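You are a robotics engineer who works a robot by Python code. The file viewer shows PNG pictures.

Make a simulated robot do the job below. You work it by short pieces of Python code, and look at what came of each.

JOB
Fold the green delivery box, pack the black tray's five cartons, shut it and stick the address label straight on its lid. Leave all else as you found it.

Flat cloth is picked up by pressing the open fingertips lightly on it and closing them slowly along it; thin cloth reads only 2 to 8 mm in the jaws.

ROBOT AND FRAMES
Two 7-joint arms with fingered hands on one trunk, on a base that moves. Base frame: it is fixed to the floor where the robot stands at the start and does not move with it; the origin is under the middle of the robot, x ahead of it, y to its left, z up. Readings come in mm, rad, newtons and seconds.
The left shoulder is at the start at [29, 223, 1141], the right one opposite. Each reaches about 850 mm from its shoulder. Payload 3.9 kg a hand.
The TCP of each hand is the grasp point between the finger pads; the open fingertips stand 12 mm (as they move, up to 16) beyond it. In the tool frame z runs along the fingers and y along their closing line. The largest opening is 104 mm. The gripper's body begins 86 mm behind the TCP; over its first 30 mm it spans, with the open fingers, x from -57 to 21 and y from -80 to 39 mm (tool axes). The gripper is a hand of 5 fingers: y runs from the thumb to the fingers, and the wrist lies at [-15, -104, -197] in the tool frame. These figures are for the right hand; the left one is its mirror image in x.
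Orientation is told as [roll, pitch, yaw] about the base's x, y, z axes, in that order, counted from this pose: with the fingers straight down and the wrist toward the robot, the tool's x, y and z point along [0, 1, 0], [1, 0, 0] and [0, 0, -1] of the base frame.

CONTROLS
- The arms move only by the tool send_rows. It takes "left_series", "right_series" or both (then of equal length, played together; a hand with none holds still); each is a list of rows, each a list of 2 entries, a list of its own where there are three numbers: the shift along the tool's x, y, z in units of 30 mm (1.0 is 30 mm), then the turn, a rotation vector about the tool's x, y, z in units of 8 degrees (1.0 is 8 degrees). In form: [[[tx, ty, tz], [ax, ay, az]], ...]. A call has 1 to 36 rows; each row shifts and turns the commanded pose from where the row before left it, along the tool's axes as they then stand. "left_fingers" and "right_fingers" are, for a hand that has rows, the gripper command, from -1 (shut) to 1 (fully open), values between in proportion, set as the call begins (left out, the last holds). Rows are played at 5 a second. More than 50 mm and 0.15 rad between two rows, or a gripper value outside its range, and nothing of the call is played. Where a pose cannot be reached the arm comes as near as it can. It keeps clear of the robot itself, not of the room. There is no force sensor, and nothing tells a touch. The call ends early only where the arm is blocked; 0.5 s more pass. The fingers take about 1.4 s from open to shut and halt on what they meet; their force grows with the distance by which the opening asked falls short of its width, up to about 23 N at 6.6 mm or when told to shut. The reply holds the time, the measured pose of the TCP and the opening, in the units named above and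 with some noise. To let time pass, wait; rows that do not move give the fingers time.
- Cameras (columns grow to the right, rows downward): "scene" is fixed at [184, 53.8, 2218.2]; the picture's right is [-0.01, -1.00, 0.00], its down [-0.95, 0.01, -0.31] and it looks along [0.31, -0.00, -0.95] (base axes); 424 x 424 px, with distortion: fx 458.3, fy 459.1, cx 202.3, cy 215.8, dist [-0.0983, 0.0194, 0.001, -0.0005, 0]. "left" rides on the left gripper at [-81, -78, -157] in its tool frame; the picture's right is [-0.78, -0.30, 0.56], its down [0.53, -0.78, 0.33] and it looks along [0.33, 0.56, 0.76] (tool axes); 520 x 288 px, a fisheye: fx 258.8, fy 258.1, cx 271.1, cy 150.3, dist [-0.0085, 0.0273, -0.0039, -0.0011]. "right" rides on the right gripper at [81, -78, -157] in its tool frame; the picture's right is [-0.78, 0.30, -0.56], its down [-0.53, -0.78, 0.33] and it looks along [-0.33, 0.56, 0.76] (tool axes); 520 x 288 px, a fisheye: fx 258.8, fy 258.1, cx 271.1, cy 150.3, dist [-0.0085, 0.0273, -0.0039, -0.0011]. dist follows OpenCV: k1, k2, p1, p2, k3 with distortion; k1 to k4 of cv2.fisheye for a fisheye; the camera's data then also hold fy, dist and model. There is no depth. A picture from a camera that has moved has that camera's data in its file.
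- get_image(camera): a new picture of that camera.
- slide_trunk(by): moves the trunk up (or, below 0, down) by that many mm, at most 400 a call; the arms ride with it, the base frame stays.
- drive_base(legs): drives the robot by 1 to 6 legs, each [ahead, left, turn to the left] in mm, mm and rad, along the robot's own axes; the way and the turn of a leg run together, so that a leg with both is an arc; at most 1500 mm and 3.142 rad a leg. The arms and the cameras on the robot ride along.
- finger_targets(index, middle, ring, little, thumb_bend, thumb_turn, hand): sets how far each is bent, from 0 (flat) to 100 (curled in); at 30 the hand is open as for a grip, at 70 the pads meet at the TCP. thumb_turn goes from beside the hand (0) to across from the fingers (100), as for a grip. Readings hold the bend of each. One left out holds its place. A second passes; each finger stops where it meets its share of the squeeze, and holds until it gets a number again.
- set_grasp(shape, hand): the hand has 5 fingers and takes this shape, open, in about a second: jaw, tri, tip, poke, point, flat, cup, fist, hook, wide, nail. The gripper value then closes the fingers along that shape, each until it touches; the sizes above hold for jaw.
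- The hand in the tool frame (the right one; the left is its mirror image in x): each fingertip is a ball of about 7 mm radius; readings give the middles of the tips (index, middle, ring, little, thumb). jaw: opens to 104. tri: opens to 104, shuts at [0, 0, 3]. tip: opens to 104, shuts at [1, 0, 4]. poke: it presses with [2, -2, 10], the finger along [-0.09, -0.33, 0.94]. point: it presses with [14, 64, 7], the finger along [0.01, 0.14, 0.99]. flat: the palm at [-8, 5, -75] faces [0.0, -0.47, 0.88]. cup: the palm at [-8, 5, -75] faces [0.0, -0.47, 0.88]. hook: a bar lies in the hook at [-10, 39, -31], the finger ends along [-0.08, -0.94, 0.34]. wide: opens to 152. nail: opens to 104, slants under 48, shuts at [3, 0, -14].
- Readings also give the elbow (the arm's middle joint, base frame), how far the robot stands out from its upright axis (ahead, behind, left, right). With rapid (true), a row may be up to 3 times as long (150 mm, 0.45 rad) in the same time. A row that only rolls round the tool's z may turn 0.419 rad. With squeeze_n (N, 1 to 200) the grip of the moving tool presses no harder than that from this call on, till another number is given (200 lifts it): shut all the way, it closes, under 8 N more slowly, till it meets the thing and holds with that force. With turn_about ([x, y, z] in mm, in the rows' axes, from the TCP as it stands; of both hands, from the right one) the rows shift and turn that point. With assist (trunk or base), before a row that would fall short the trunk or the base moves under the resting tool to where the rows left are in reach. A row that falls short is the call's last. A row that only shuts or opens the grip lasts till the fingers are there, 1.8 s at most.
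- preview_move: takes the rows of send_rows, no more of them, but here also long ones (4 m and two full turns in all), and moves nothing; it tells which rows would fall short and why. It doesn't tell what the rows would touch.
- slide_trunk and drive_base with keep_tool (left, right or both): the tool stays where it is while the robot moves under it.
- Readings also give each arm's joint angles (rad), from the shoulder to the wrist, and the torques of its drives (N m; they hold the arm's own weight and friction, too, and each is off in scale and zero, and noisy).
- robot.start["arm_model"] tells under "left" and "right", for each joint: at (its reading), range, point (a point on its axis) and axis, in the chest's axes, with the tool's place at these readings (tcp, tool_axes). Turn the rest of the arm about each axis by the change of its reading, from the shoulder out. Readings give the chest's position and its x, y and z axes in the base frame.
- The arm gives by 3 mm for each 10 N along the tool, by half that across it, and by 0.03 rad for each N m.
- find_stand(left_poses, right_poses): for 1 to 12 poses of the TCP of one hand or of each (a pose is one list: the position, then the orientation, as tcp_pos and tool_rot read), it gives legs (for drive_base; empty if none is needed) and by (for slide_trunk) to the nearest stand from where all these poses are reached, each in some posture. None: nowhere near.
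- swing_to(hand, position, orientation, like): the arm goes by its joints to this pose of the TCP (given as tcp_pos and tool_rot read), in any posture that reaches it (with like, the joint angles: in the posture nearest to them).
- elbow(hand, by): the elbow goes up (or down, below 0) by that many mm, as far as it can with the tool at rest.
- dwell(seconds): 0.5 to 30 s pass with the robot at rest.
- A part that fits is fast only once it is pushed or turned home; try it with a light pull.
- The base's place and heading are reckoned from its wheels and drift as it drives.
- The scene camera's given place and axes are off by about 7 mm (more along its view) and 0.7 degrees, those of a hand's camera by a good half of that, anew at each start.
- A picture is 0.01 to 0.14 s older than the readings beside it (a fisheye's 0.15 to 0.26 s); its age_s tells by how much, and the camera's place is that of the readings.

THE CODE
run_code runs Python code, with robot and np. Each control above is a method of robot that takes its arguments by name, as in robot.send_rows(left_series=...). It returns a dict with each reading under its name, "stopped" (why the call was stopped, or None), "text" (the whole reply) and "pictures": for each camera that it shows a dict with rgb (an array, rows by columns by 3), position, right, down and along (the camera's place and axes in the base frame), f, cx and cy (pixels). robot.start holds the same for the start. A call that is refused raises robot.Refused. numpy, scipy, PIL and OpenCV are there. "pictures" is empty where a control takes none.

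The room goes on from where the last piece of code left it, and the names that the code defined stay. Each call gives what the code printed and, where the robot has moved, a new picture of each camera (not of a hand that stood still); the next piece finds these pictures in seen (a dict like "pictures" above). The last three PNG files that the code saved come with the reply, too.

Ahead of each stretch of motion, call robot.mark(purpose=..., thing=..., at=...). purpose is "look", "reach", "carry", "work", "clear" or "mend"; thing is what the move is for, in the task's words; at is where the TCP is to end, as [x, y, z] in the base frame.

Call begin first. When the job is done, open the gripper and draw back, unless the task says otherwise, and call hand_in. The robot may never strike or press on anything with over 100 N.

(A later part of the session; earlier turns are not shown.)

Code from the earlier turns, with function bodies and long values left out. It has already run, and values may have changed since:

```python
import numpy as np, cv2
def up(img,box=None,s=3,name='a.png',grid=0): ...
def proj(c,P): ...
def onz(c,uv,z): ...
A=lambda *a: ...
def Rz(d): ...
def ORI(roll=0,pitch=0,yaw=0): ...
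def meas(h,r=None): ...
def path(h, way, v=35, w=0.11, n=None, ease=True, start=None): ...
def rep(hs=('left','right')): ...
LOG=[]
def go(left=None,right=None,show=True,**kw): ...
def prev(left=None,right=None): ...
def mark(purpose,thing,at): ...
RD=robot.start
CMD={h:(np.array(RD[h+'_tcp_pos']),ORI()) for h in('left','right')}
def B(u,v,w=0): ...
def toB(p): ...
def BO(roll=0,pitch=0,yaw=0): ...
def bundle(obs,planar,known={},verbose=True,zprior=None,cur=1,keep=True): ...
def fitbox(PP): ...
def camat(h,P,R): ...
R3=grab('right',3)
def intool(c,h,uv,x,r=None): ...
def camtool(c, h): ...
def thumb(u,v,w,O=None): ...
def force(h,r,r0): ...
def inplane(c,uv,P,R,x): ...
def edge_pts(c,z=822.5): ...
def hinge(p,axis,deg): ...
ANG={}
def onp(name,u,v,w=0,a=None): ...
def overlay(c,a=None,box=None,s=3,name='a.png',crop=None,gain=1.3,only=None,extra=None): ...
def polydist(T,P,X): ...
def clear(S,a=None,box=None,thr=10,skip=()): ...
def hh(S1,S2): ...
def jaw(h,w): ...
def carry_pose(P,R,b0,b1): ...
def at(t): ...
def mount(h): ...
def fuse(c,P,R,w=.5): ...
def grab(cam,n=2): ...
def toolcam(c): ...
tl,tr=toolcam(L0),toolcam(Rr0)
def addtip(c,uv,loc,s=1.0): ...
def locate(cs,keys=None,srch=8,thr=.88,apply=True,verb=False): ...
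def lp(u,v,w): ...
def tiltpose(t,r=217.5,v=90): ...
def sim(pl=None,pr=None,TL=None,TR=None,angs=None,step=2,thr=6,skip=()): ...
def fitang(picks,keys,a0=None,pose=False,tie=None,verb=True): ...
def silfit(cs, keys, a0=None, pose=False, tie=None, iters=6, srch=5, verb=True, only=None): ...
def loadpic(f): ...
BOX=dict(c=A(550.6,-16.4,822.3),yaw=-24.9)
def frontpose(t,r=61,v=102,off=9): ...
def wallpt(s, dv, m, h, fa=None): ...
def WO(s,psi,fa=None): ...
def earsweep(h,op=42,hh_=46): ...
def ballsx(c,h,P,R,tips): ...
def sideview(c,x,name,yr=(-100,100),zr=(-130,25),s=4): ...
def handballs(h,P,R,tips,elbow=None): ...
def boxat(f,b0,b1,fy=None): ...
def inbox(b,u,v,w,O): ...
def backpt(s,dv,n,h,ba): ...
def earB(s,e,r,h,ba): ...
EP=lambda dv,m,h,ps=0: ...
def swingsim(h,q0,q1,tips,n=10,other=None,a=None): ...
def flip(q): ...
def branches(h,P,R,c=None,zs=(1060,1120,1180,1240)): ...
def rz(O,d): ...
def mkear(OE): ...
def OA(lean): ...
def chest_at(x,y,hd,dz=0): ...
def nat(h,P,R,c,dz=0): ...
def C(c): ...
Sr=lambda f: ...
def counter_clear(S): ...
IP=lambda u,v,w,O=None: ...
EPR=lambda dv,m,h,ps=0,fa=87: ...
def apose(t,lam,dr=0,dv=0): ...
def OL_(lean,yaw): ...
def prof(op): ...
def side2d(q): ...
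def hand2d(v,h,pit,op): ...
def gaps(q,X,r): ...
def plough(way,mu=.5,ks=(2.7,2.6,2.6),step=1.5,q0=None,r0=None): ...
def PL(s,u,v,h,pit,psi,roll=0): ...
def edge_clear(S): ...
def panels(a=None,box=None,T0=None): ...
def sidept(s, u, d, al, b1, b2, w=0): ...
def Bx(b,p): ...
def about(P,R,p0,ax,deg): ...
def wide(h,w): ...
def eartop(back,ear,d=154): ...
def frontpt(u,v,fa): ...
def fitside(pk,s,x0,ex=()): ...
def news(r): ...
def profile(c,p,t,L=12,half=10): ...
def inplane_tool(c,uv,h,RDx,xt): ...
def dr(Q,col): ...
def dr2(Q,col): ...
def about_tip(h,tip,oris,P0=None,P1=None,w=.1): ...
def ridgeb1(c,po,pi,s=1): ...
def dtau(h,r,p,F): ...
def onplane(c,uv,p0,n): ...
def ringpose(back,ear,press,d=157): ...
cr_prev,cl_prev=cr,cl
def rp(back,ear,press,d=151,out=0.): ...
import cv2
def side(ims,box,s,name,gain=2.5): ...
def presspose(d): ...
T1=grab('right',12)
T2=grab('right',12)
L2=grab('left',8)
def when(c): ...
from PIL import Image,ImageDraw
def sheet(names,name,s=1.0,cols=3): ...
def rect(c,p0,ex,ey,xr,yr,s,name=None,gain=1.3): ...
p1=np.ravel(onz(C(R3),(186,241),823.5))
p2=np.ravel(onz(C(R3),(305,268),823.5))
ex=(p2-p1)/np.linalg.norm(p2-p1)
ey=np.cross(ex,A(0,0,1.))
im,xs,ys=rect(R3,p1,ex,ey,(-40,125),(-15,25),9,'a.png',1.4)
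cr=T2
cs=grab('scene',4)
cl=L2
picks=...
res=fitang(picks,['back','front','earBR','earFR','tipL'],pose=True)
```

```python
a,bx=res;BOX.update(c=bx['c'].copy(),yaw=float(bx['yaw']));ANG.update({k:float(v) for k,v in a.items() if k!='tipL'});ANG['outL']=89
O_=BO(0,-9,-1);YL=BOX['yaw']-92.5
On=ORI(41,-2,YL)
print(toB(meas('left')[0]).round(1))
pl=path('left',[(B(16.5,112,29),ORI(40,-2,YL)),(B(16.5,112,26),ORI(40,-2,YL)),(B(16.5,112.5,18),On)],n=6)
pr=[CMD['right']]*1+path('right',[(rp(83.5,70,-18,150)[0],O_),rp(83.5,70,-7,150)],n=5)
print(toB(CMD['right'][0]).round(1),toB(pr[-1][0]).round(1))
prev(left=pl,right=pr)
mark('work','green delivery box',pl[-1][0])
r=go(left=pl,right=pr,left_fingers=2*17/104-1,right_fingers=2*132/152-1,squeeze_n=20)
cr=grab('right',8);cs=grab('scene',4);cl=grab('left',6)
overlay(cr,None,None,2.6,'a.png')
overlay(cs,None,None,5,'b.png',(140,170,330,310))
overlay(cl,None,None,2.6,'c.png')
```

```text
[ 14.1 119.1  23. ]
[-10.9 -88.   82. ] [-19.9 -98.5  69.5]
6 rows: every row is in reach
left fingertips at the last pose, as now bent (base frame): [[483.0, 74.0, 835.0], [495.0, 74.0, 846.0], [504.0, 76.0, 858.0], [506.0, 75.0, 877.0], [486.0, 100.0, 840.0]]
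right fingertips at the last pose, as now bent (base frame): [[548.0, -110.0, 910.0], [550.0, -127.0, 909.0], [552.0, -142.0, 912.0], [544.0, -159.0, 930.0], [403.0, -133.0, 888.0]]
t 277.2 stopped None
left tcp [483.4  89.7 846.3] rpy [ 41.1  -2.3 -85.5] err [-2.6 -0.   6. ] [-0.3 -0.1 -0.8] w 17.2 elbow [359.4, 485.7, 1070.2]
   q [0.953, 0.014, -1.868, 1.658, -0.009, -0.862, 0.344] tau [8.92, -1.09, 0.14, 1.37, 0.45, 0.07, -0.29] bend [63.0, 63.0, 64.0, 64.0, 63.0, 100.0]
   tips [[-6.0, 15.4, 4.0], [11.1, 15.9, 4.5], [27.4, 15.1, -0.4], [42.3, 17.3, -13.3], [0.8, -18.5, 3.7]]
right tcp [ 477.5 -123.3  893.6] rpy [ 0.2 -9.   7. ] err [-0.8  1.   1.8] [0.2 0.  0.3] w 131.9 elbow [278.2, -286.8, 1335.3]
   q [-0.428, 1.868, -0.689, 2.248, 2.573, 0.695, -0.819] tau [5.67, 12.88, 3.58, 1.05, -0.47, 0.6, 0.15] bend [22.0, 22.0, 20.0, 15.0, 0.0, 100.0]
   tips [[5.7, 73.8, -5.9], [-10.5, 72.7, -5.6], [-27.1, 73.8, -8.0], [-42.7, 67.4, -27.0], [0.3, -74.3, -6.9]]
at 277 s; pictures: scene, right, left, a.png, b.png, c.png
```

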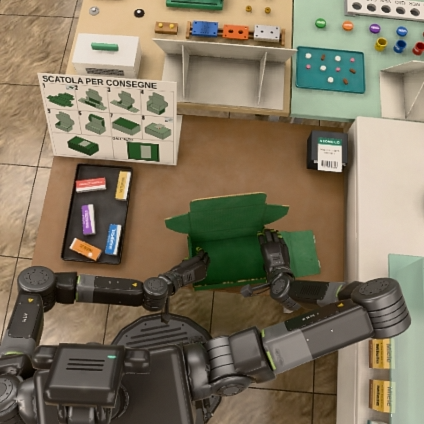

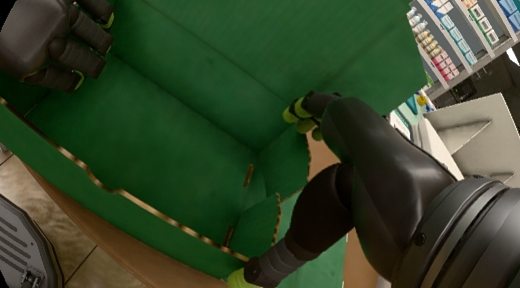

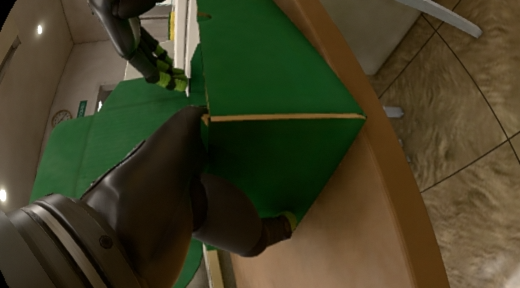

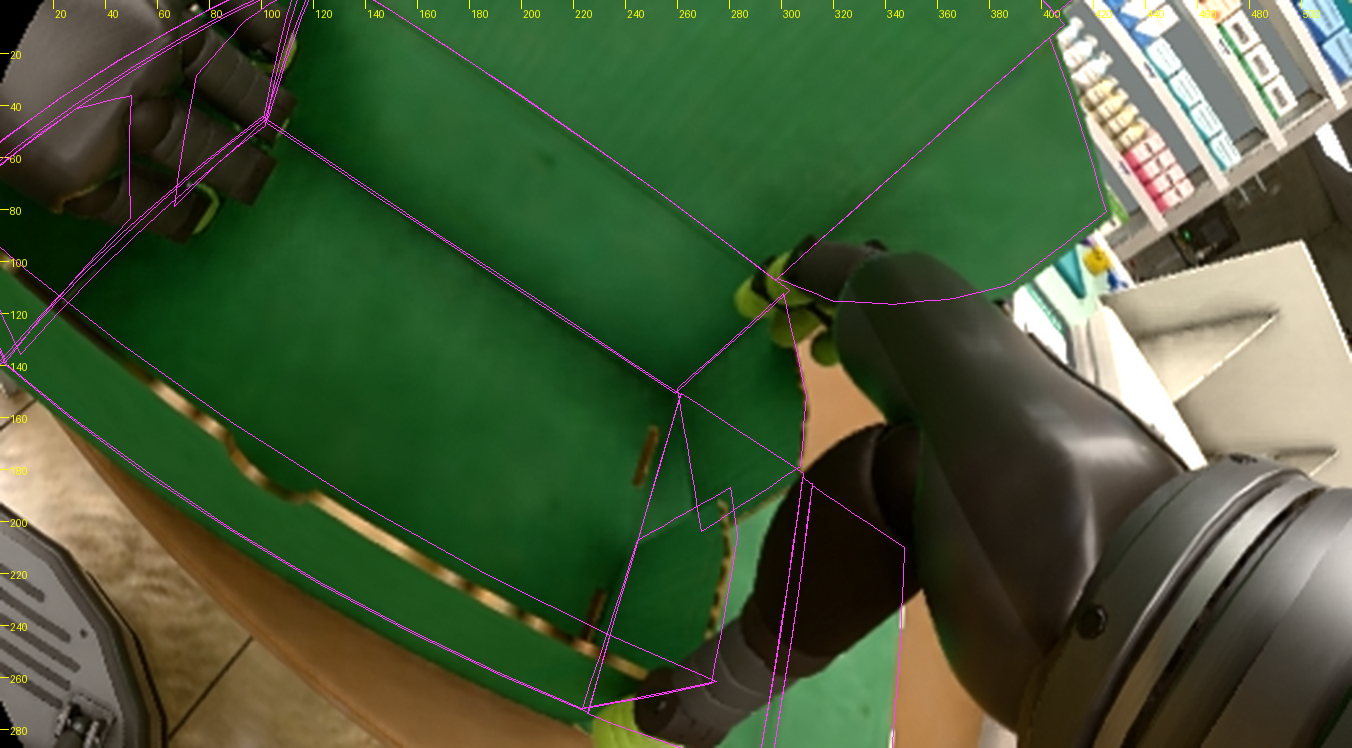

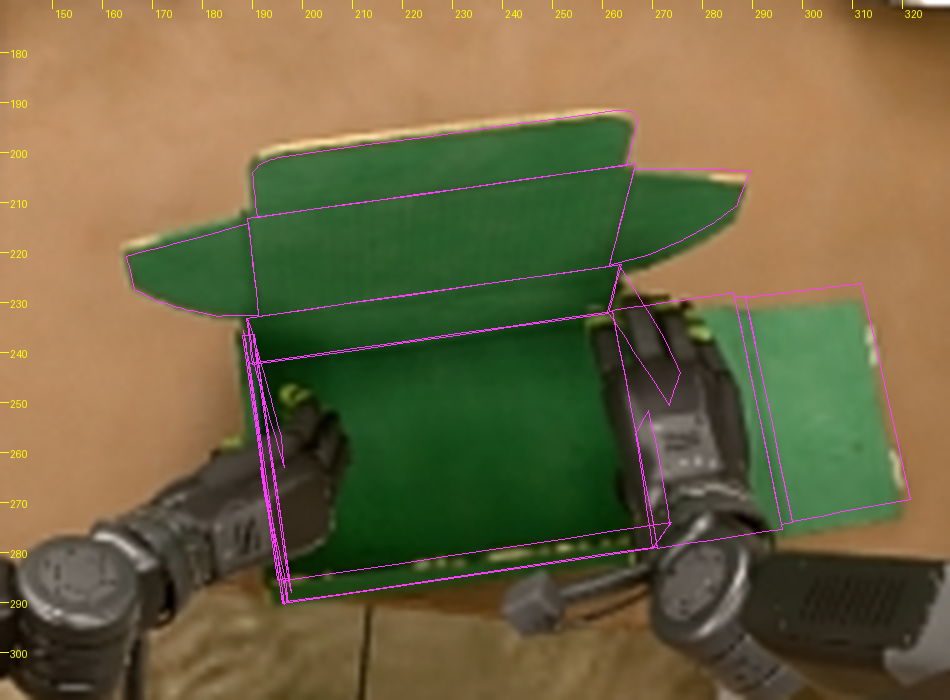

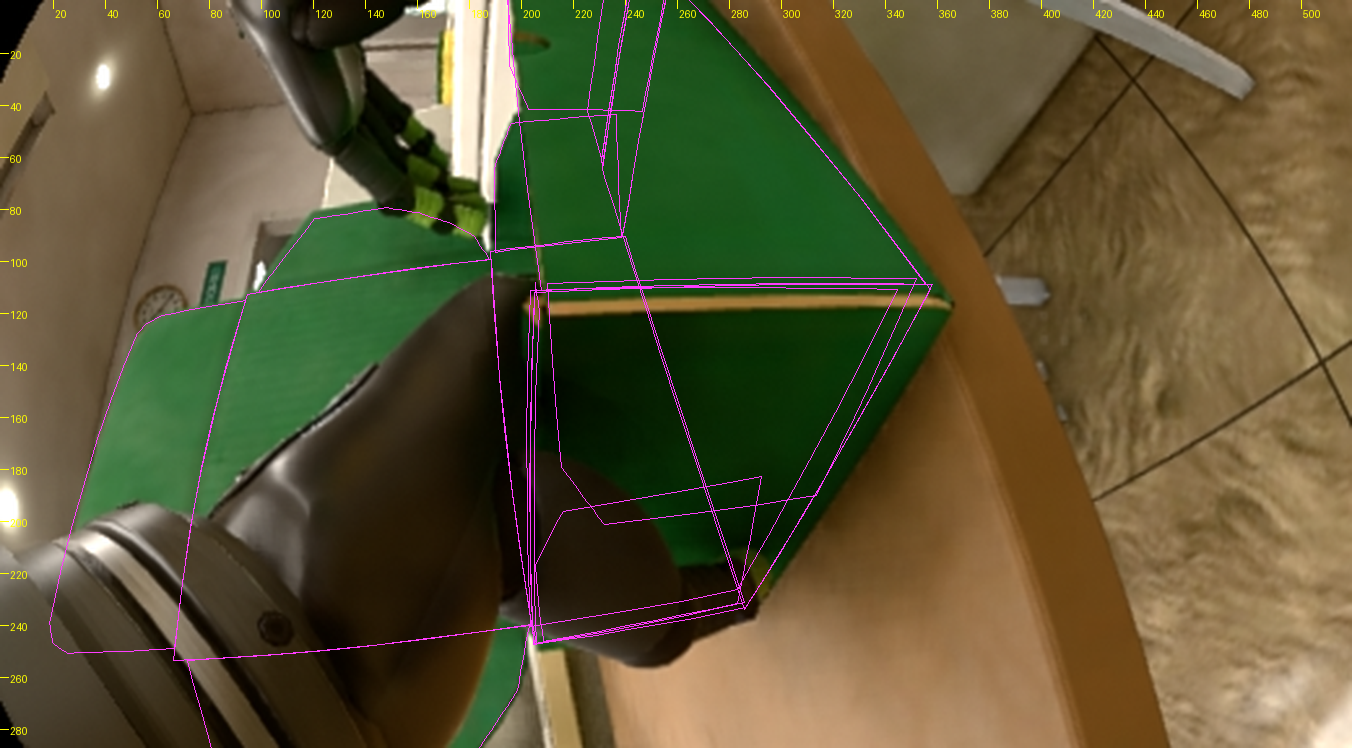

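```python
up(cr['rgb'],(210,110,330,270),6,'a.png',10)
picks=[(cr,(250.5,163.5),'base',56,-111.2),(cr,(245,186),'base',24.5,-111.2),(cr,(230.5,226),'base',-24.5,-111.2),
(cr,(277,193),'earFR',-138,-187),(cr,(308.5,155),'earBR',148,-163),(cr,(306.5,184),'earBR',137,-187),
(cs,(164.3,219),'flapL',271,176),(cs,(289,205),'flapR',271,-176),(cs,(310.8,229.5),'inR',71,-279),(cs,(320,273),'inR',-71,-279),(cl,(363,115),'base',-76.5,117),(cr,(117,189),'front',-154,-13),(cr,(87,166),'front',-154,13)]
res=fitang(picks,['back','front','earBR','earFR'],pose=True)
print(res[1])
overlay(cr,res[0],res[1],2.6,'b.png')
```

```text
{'back': 82.8, 'front': 91.0, 'earBR': 67.2, 'earFR': 86.0} [-3.9  3.7 -1.3] res [ 0.1  1.1 -2.   0.5 -1.1  0.4  0.5 -0.8  0.   0.1  0.2 -1.2 -0.   1.
  0.4  0.5  1.1 -0.2  0.6 -0.1  0.1  0.7  4.5  1.4 -3.4 -1.2]
{'c': array([480.43353617, -20.88934777, 822.3       ]), 'yaw': np.float64(6.398274438739576)}
at 277 s; pictures: a.png, b.png
```

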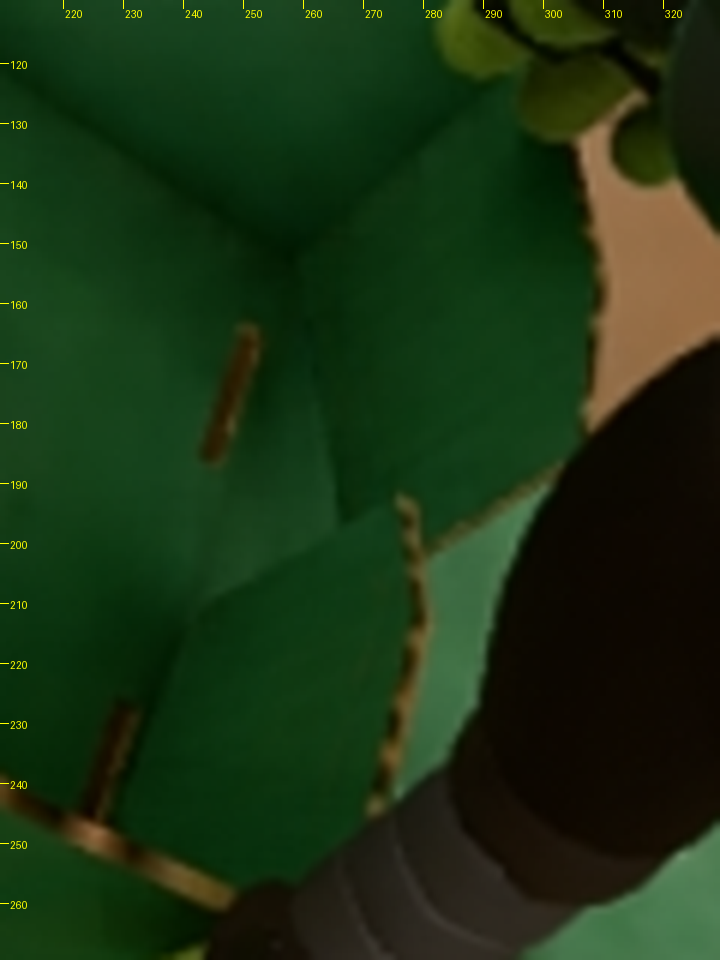

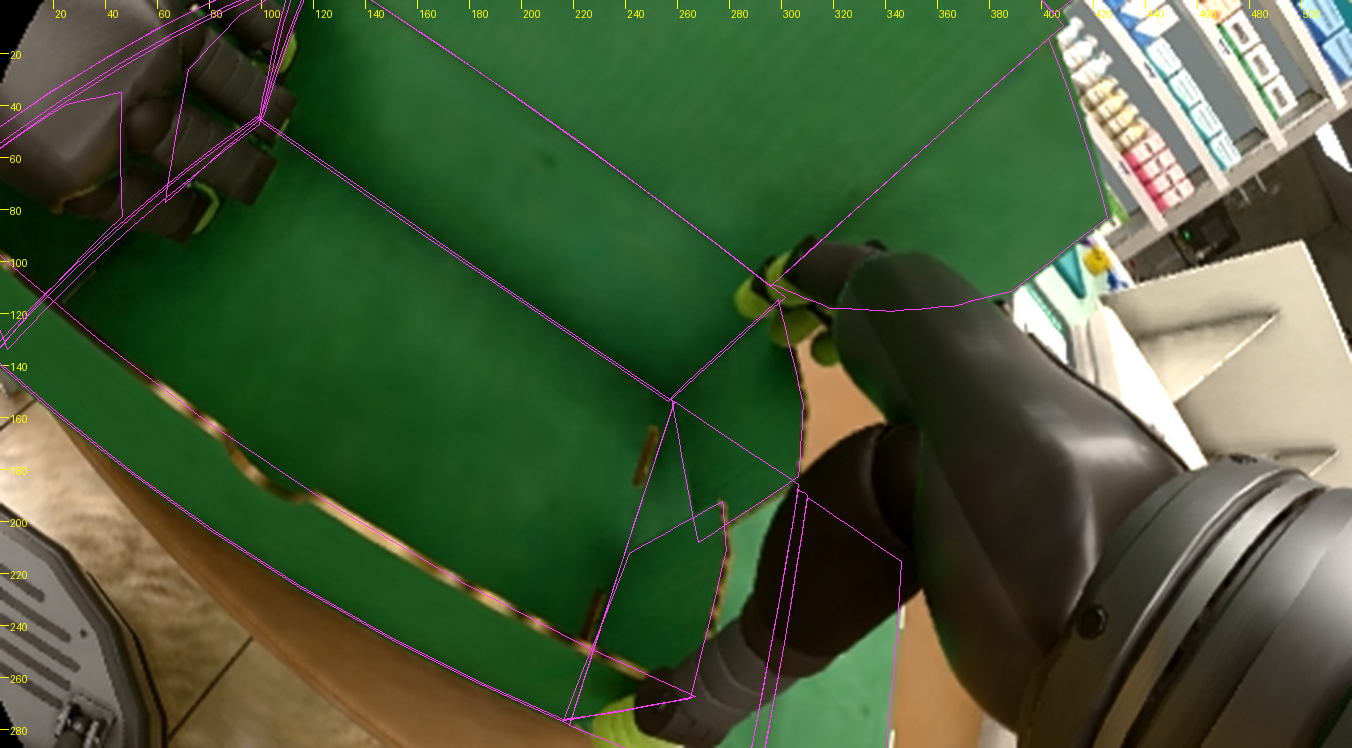

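```python
a,bx=res;BOX.update(c=bx['c'].copy(),yaw=float(bx['yaw']));ANG.update({k:float(v) for k,v in a.items()})
O_=BO(0,-9,0)
def frontang(P,R,w):
    S=[s for s in handballs('right',P,R,wide('right',w)) if s[0].startswith('thumb')]
    t=np.array(wide('right',w)[4]);b=A(0,-32,-62)
    pts=[(toB(P+R@(b+(t-b)*f)),12-4.7*f) for f in np.linspace(0,1,40)]
    for an in np.arange(100,70,-.25):
        e=A(-76.5-77.5*np.cos(np.radians(an))-1.5,77.5*np.sin(np.radians(an)))
        if min(np.hypot(p[0]-e[0],p[2]-e[1])-r_ for p,r_ in pts)<0: return an
Pm,Rm=meas('right');print('now',toB(Pm).round(1),toB(Pm+Rm@np.array(RD['right_fingertips'][2])).round(1),frontang(Pm,Rm,132))
for back,ear,prs,d in[(82.8,67.2,-3,155),(82.8,67.2,1,155),(86,68,3,155),(89,69,5,155)]:
    P,R=rp(back,ear,prs,d,.5);print(toB(P).round(1),toB(P+R@wide('right',132)[2]).round(1),frontang(P,R,132),frontang(P,R,126))
Pm,Rm=meas('left');print(toB(Pm).round(1),[toB(Pm+Rm@np.array(t)).round(1) for t in RD['left_fingertips']])
```

```text
now [ -14.3 -101.4   71.3] [  57.6 -127.8   90.7] 93.25
[ -23.4 -103.8   65.9] [  48.7 -131.8   85.9] 89.25 91.25
[ -23.4 -103.8   61.9] [  48.7 -131.8   81.9] 91.0 92.75
[ -27.8 -103.3   58.2] [  44.3 -131.3   78.2] 89.5 91.25
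[ -32.  -102.6   54.4] [  40.2 -130.6   74.4] 88.25 89.75
[ 15.3 109.6  24. ] [array([12.8, 94. , 17.7]), array([26.1, 93.5, 28.5]), array([35.2, 94.5, 42.9]), array([37.9, 93. , 62.5]), array([ 18.9, 127.9,  21. ])]
at 277 s; pictures: none, as the robot has not moved
```

```python
way=[rp(82.8,67.2,-3,154,.5),rp(82.8,67.2,1.5,154,.5),rp(86,68,3.5,154,.5),rp(89.5,69,5,154,.5)]
mark('work','green delivery box',way[-1][0])
r=go(right=path('right',way,n=4),right_fingers=2*132/152-1,squeeze_n=20)
SH=[(grab('left',8),grab('right',10))];r_b=r
Pl,Rl=CMD['left']
tl_=(Pl+Rz(BOX['yaw'])@A(0,3,0),Rl)
r=go(left=path('left',[tl_],n=3),left_fingers=-1,squeeze_n=7)
rep(('right',))
SH.append((grab('left',8),grab('right',10)))
def showSH(k=3):
    side([s[0] for s in SH[-k:]],(190,100,230,135),12,'a.png',1.6)
    side([s[1] for s in SH[-k:]],(5,70,65,130),8,'b.png',3.5)
showSH();cs=grab('scene',4)
overlay(cs,dict(back=89,earBR=69),None,5,'c.png',(140,170,330,310))
```

```text
t 278.5 stopped None
right tcp [ 461.  -126.1  879.7] rpy [-0.4 -9.6  6.7] err [ 0.6 -0.1  3.2] [-0.3 -0.7  0.2] w 131.9 elbow [272.7, -291.5, 1321.6]
   q [-0.445, 1.82, -0.735, 2.251, 2.51, 0.757, -0.82] tau [3.02, 11.09, 2.1, 1.4, -0.06, 0.08, 0.13] bend [22.0, 22.0, 18.0, 15.0, 0.0, 100.0]
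   tips [[5.7, 73.8, -5.9], [-10.5, 72.7, -5.6], [-27.3, 76.0, -10.1], [-42.7, 67.4, -27.0], [0.3, -74.3, -6.9]]
t 280.2 stopped None
left tcp [482.   89.8 846.3] rpy [ 41.1  -2.1 -85.6] err [-3.7 -2.9  6. ] [-0.1 -0.1 -0.8] w 5.3 elbow [359.0, 487.7, 1070.0]
   q [0.955, 0.016, -1.869, 1.665, -0.005, -0.869, 0.342] tau [9.53, 1.26, 0.91, 0.26, 0.5, -0.66, -0.43] bend [70.0, 71.0, 70.0, 71.0, 64.0, 100.0]
   tips [[-5.6, 5.4, 4.2], [10.7, 5.6, 2.5], [28.6, 5.4, 0.9], [43.4, 5.6, -11.7], [0.3, -15.7, 2.9]]
t 280.2 stopped None
right tcp [ 460.8 -126.4  880.1] rpy [-0.5 -9.7  6.7] err [ 0.4 -0.4  3.6] [-0.4 -0.8  0.2] w 131.9 elbow [272.7, -291.5, 1321.6]
   q [-0.443, 1.82, -0.737, 2.253, 2.506, 0.763, -0.822] tau [2.88, 11.29, 2.0, 1.36, 0.13, -0.08, 0.15] bend [22.0, 22.0, 21.0, 15.0, 0.0, 100.0]
   tips [[5.7, 73.8, -5.9], [-10.5, 72.7, -5.6], [-27.4, 73.8, -8.5], [-43.2, 67.2, -26.8], [0.3, -74.3, -6.9]]
at 280 s; pictures: scene, right, left, a.png, b.png, c.png
```

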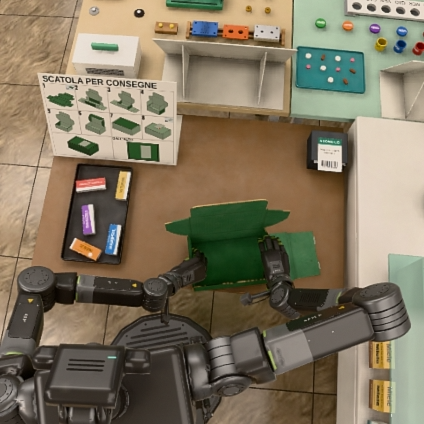

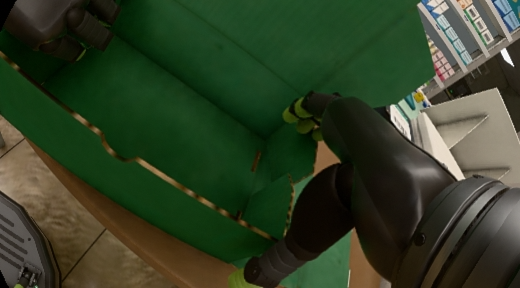

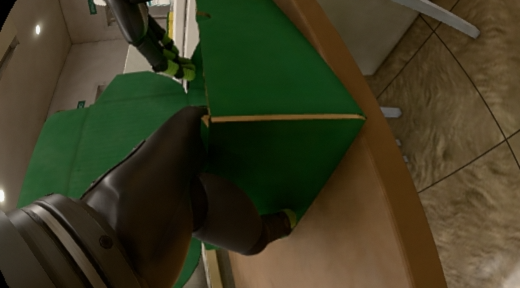

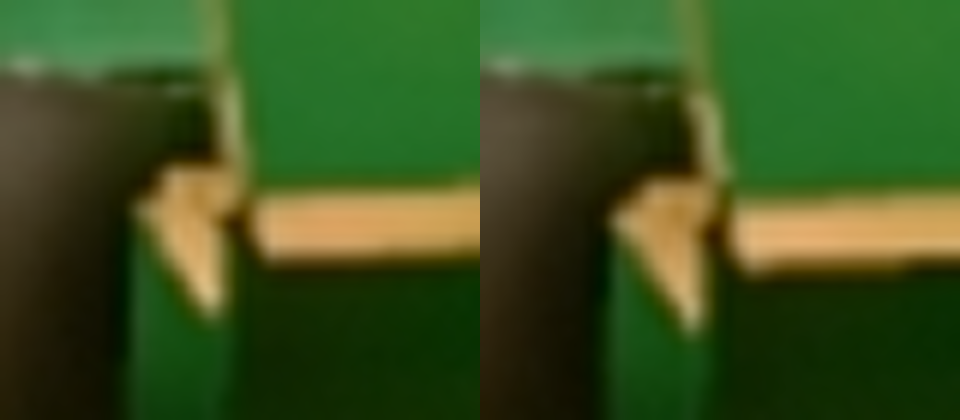

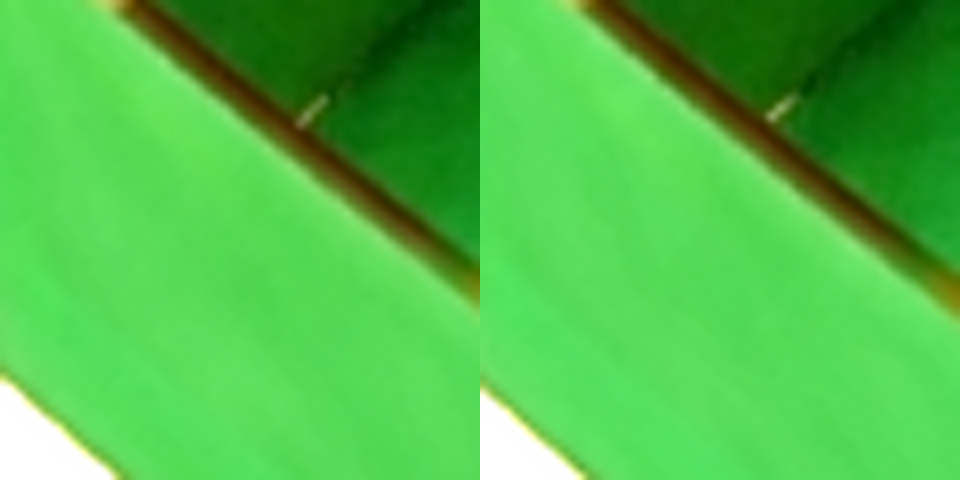

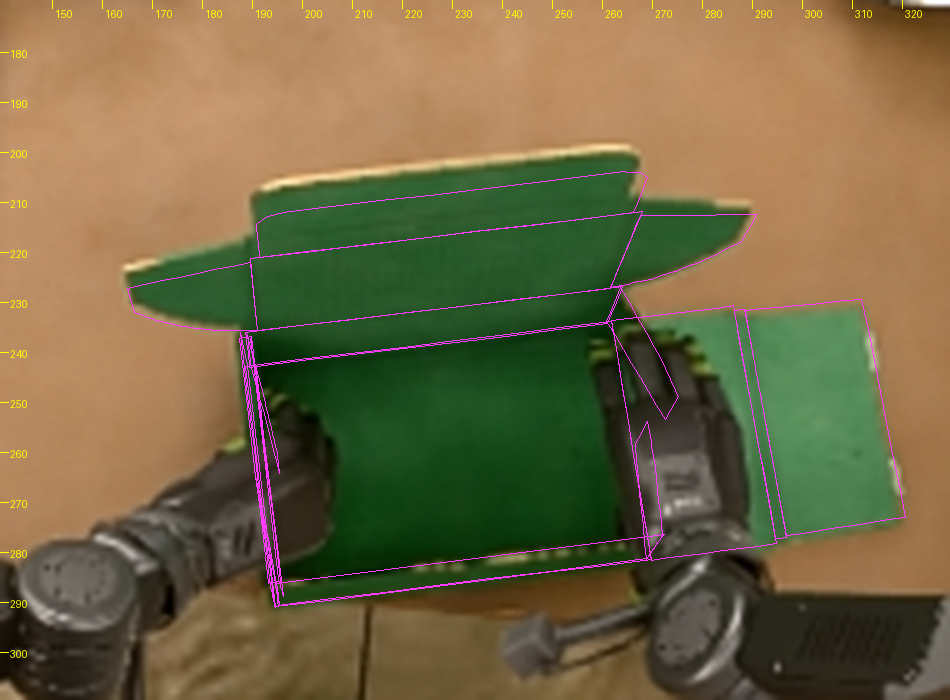

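```python
Pm,Rm=meas('left')
tgt=(Pm+A(0,0,-16)+Rz(BOX['yaw'])@A(0,2.5,0),ORI(43.3,-2,-85.4))
r=go(left=path('left',[tgt],n=3),left_fingers=-1,squeeze_n=7)
Pm,Rm=meas('left');print('contact',toB(Pm+Rm@A(-9,7,-85)).round(1),'F',force('left',r,r_b))
rep(('right',))
SH.append((grab('left',10),grab('right',10)));showSH()
```

```text
t 281.3 stopped None
left tcp [478.7  89.3 844.9] rpy [ 41.1  -2.1 -85.5] err [-3.  -3.  14.6] [-0.3  2.1 -0.2] w 5.3 elbow [358.1, 488.2, 1070.0]
   q [0.944, 0.012, -1.868, 1.662, -0.012, -0.871, 0.339] tau [0.43, 3.26, -9.04, -1.92, 2.41, -0.54, -0.82] bend [71.0, 71.0, 71.0, 71.0, 63.0, 100.0]
   tips [[-5.8, 3.8, 3.9], [10.8, 5.8, 2.7], [28.3, 3.8, -0.7], [43.0, 3.9, -13.1], [0.4, -16.2, 3.4]]
contact [-52.3 107.   80.9] F [ -1.9   0.5 -17.1]
t 281.3 stopped None
right tcp [ 459.7 -125.9  879.7] rpy [-0.3 -9.9  6.6] err [-0.7  0.1  3.2] [-0.2 -0.9  0.1] w 131.9 elbow [272.7, -291.5, 1321.6]
   q [-0.44, 1.82, -0.744, 2.248, 2.492, 0.757, -0.805] tau [3.21, 11.39, 1.79, 0.94, 0.06, -0.28, 0.2] bend [22.0, 22.0, 21.0, 15.0, 0.0, 100.0]
   tips [[5.7, 73.8, -5.9], [-10.5, 72.7, -5.6], [-27.3, 73.2, -7.6], [-43.2, 67.2, -26.8], [0.3, -74.3, -6.9]]
at 281 s; pictures: scene, a.png, b.png
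```

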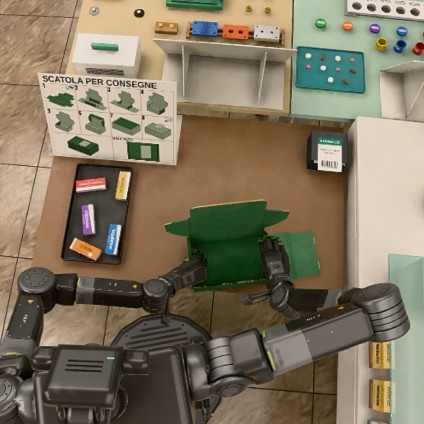

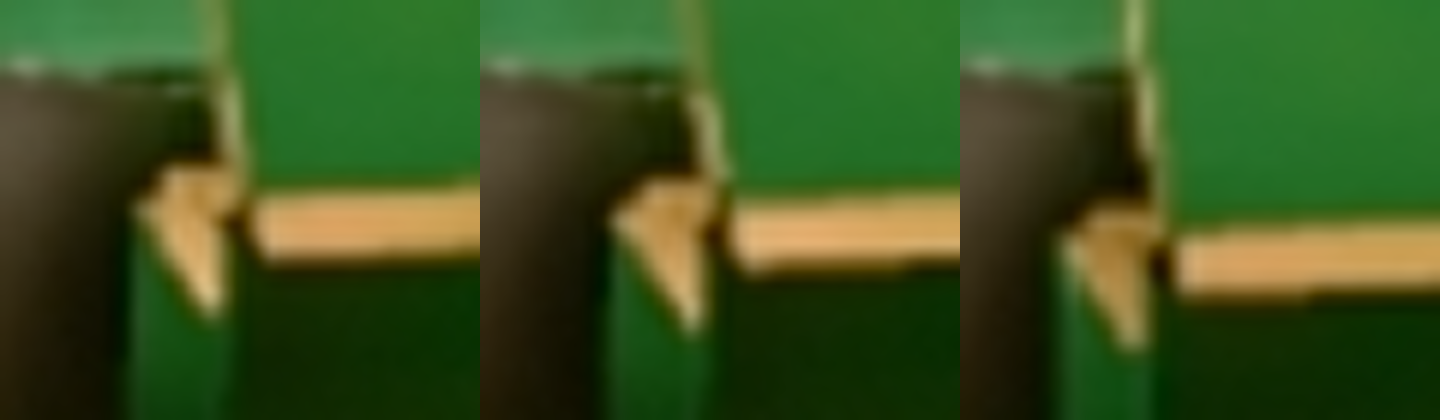

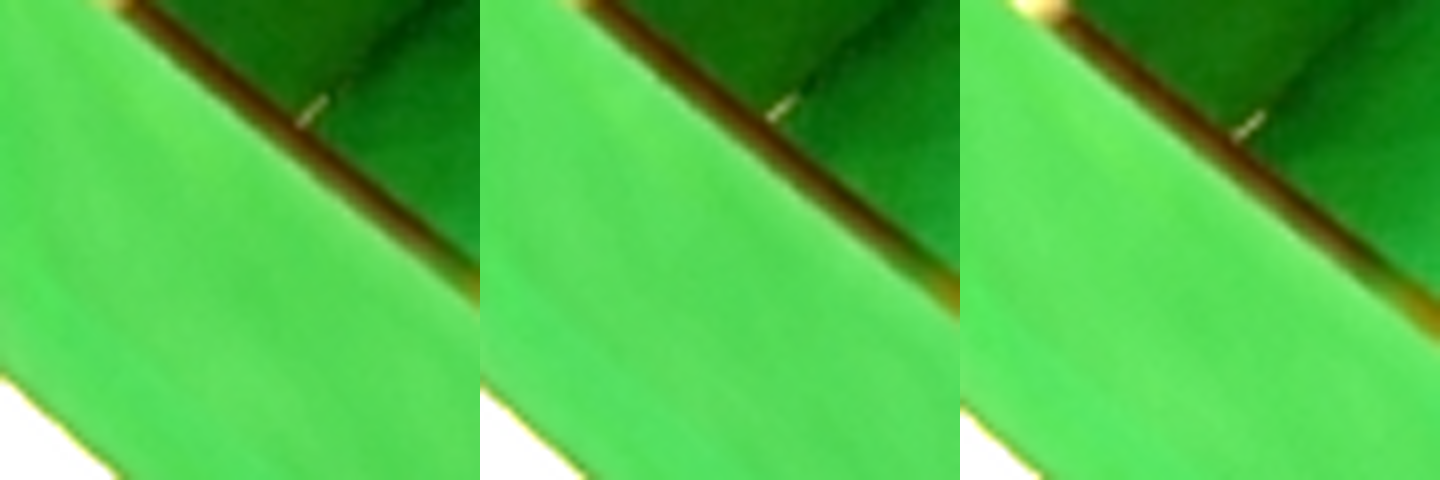

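```python
cr=grab('right',24);SH[-1]=(SH[-1][0],cr)
def boxfit_r(c,picks,keys=()):
    return fitang(picks,list(keys),pose=True,verb=False)
ims=[T1,T2,SH[0][1],SH[1][1],SH[2][1]]
print([toB(C(c)['position']).round(0) for c in ims])
o=[]
for c_,ctr in zip(ims,[(50,112),(50,113),(45,83),(44,83),(44,85)]):
    x,y=ctr;g=np.asarray(c_['rgb'],np.float32)[y-14:y+14,x-14:x+14]
    g=cv2.resize(g,None,fx=11,fy=11,interpolation=cv2.INTER_CUBIC)
    o.append(np.vstack([np.clip(g*4,0,255),np.repeat(np.clip((g[...,0]-2)*6,0,255)[...,None],3,2)]))
Image.fromarray(np.hstack(o).astype(np.uint8)).save('a.png')
up(np.clip(np.asarray(cr['rgb'],float)*1.8,0,255).astype(np.uint8),(0,0,140,150),7,'b.png',10)
```

```text
[array([-121.,  -21.,  229.]), array([-121.,  -21.,  229.]), array([-142.,  -22.,  201.]), array([-143.,  -21.,  201.]), array([-144.,  -21.,  201.])]
at 281 s; pictures: a.png, b.png
```

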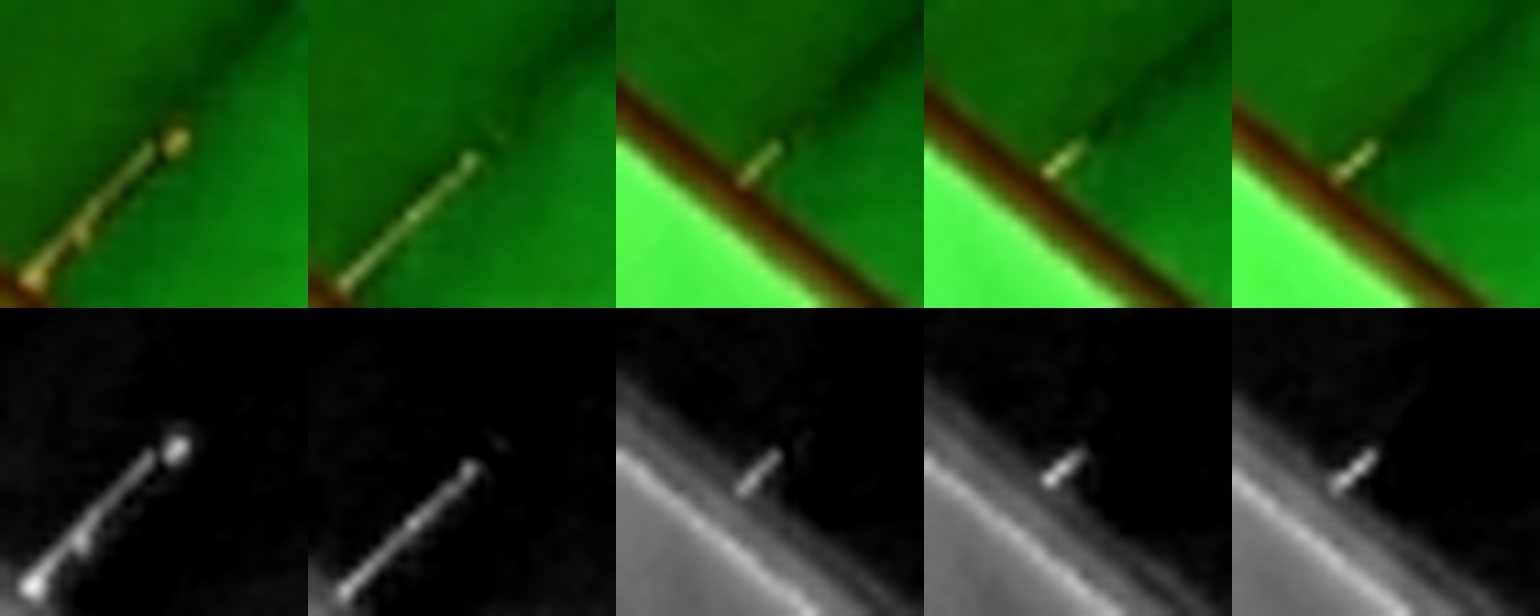

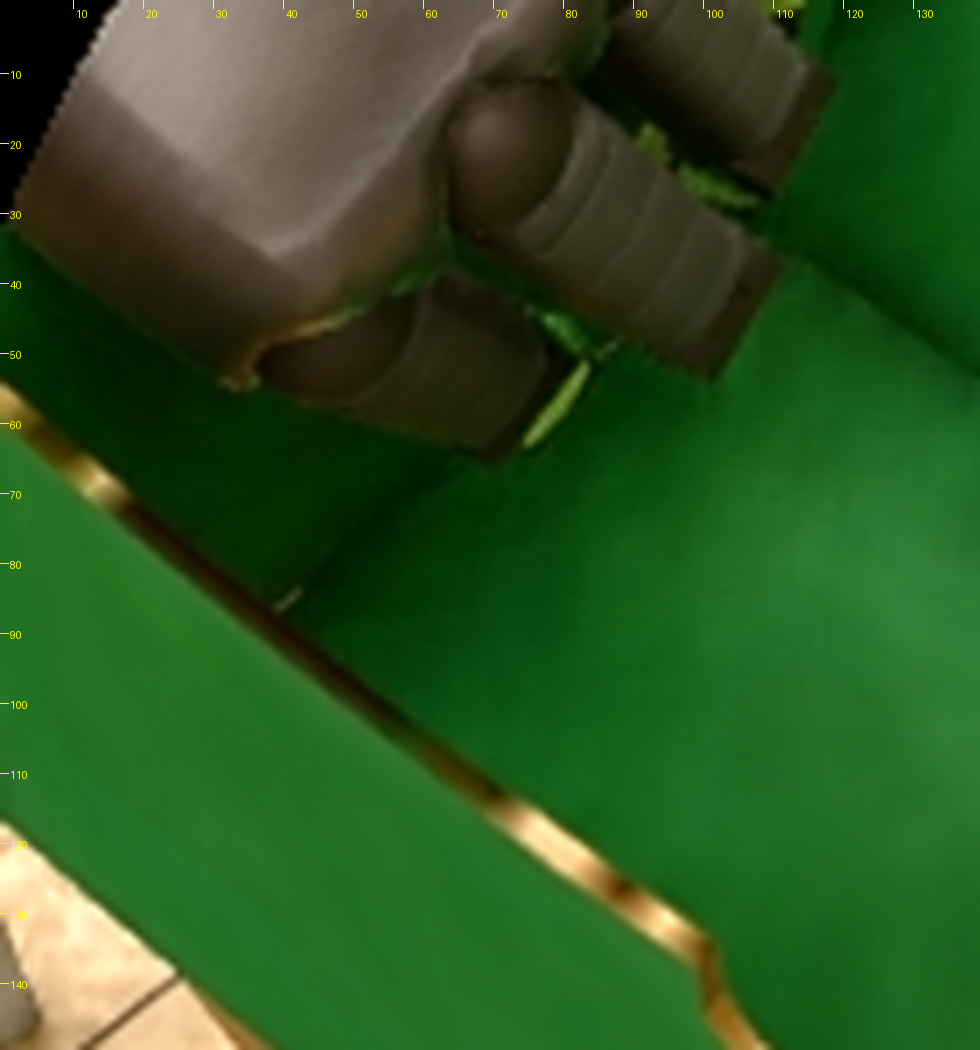

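```python
import collections
cnt=collections.Counter()
for rr in LOG:
    for l in rr['text'].split('\n'): cnt[l.split(':')[0][:60]]+=1
print([(k,v) for k,v in cnt.items() if v<len(LOG)])
side([SH[0][0],SH[1][0],SH[2][0]],(250,190,310,250),8,'a.png',2.0)
side([SH[0][1],SH[1][1],SH[2][1]],(30,20,120,110),5,'b.png',3.0)
```

```text
[("left joints allow a turn about the tool's z of", 76), ("right joints allow a turn about the tool's z of", 48), ('stopped in row 7 (left hand)', 1), ('stopped in row 3 (left hand)', 1)]
at 281 s; pictures: a.png, b.png
```

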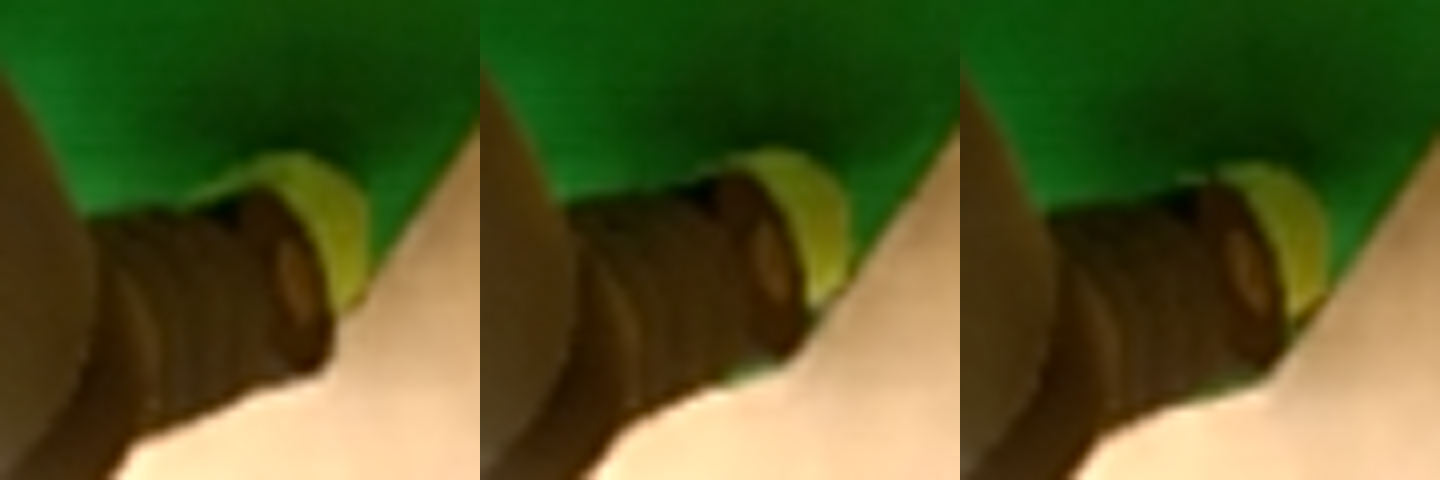

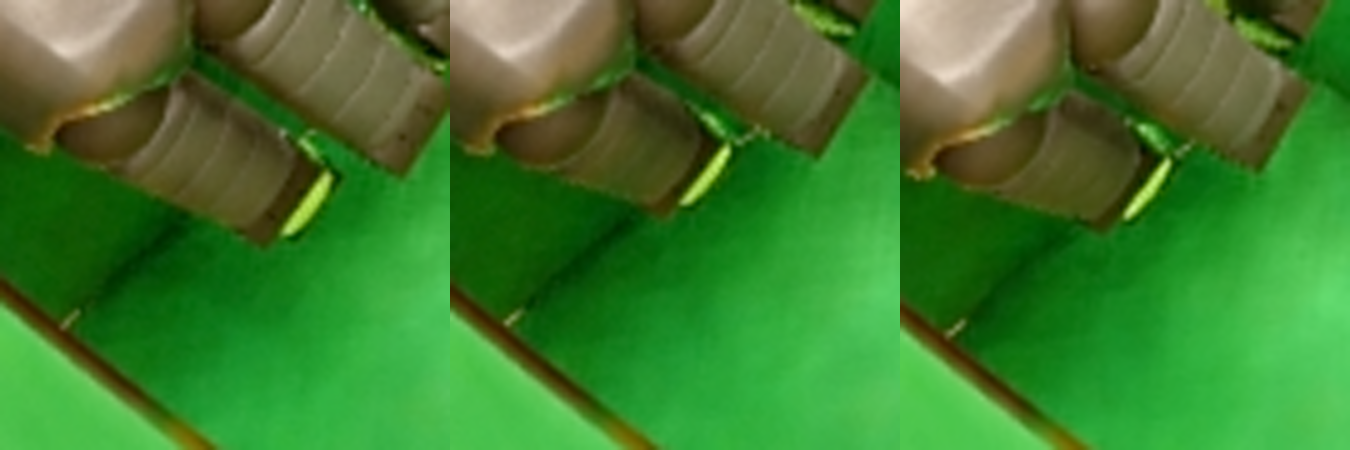

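```python
Pm,Rm=meas('left')
way=[(Pm+A(0,0,3),ORI(41,-2,-85.4)),(Pm+A(0,0,14),ORI(38,-2,-85.4))]
mark('clear','green delivery box',way[-1][0])
r=go(left=path('left',way,n=4),left_fingers=2*40/104-1,squeeze_n=10)
rep(('right',))
cl=grab('left',10);cr=grab('right',14);SH.append((cl,cr))
side([SH[2][1],cr],(20,10,130,110),7,'a.png',3.0)
up(cl['rgb'],None,2.6,'b.png',20)
```

```text
t 282.7 stopped None
left tcp [474.3  91.1 858.2] rpy [ 39.8  -2.3 -85.9] err [-4.4  1.8 -0.7] [-0.2 -1.8 -0.4] w 42.9 elbow [357.1, 490.8, 1074.1]
   q [0.967, 0.03, -1.85, 1.716, 0.037, -0.892, 0.318] tau [12.36, -3.2, 5.4, 3.89, -0.69, 0.21, 0.02] bend [50.0, 55.0, 55.0, 56.0, 55.0, 100.0]
   tips [[-4.9, 35.2, 0.6], [11.2, 27.6, 4.1], [27.6, 27.2, 0.5], [42.5, 28.0, -11.9], [-0.4, -29.2, 3.2]]
t 282.7 stopped None
right tcp [ 460.9 -126.4  879.2] rpy [-0.3 -9.7  6.5] err [ 0.5 -0.4  2.7] [-0.3 -0.8  0. ] w 131.9 elbow [273.9, -290.5, 1322.4]
   q [-0.44, 1.824, -0.744, 2.251, 2.496, 0.761, -0.806] tau [3.27, 11.24, 1.95, 1.24, -0.01, -0.15, 0.16] bend [22.0, 22.0, 21.0, 15.0, 0.0, 100.0]
   tips [[5.7, 73.8, -5.9], [-10.5, 72.7, -5.6], [-29.1, 73.1, -8.3], [-43.2, 67.2, -26.8], [0.3, -74.3, -6.9]]
at 283 s; pictures: scene, left, a.png, b.png
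```

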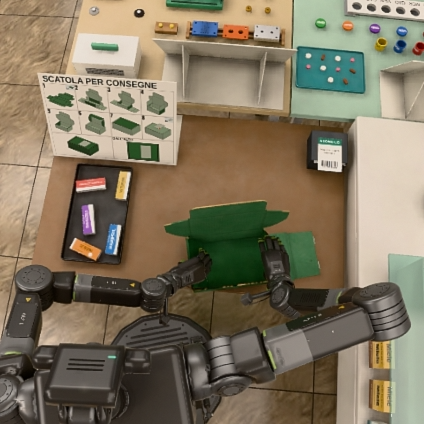

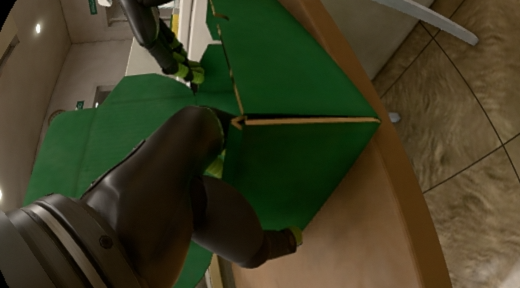

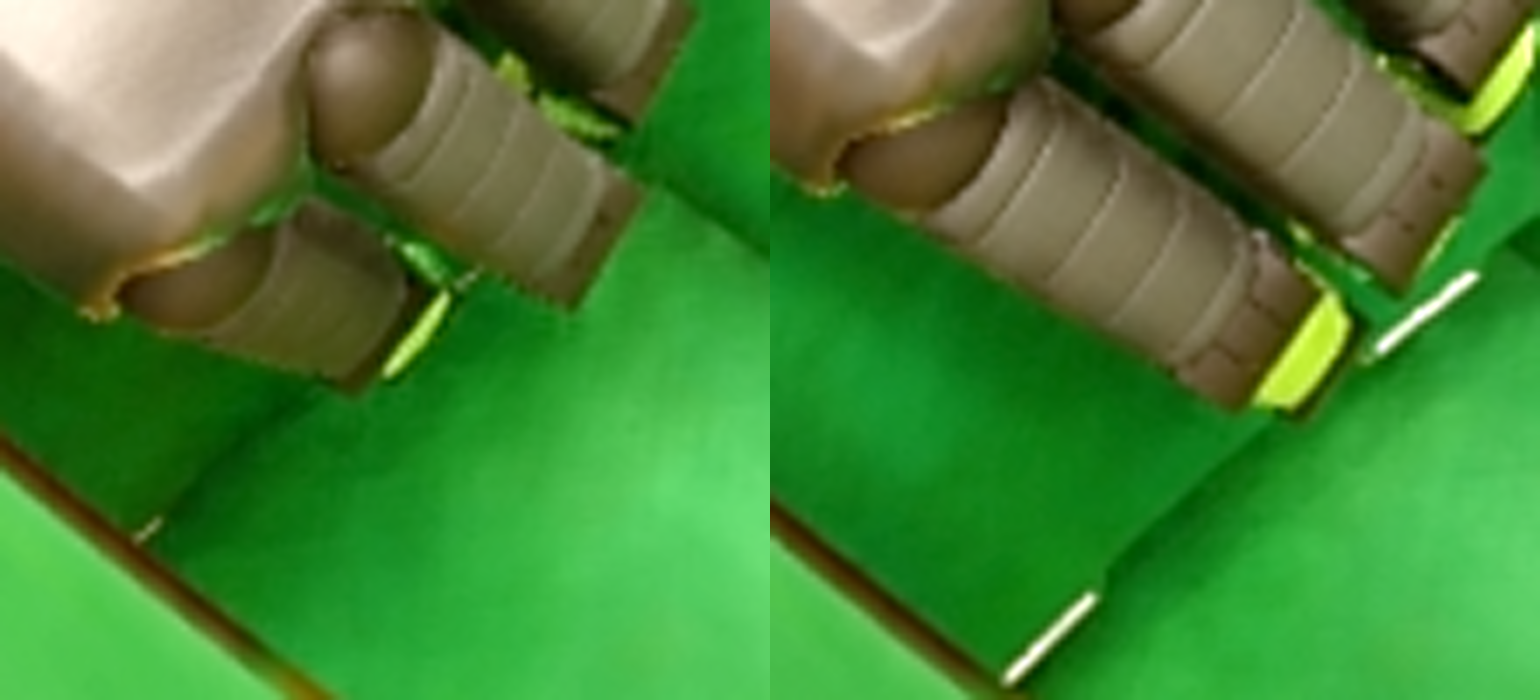

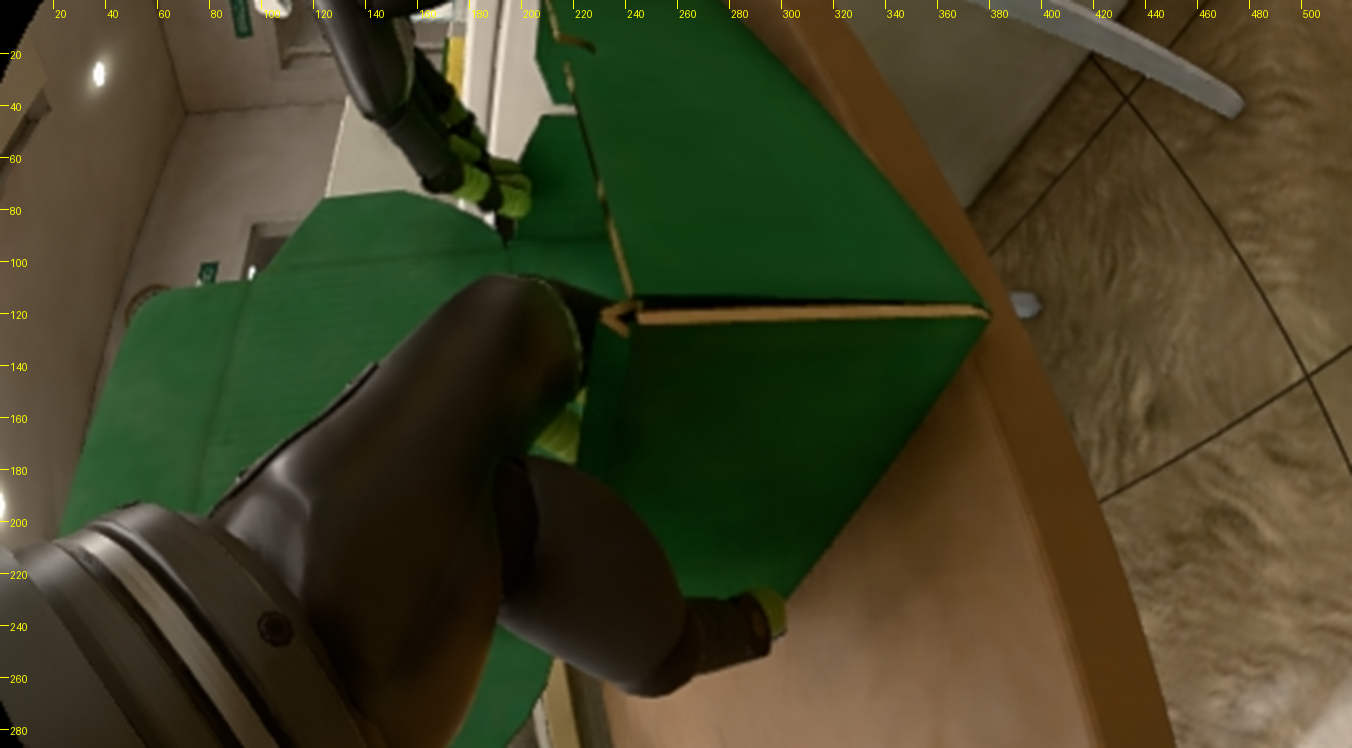

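```python
cl=grab('left',24);cr=grab('right',24)
up(np.clip(np.asarray(cl['rgb'],float)*1.5,0,255).astype(np.uint8),(220,102,262,140),24,'a.png',5)
picks=[(cl,(380.5,121),'base',-76.5,117),(cl,(301,227),'base',76.5,117)]
print(toB(C(cl)['position']).round(1))
# end plane of the ridge and inner wall
im,xs,ys=rect(cl,B(-73.5,0,0),-Rz(BOX['yaw'])[:,1],A(0,0,-1.),(-130,-95),(-95,-60),26,'b.png',1.6)
up(np.clip(np.asarray(cr['rgb'],float)*1.6,0,255).astype(np.uint8),(40,80,90,120),22,'c.png',5)
```

```text
[-153.3  198.1  103.7]
at 283 s; pictures: a.png, b.png, c.png
```

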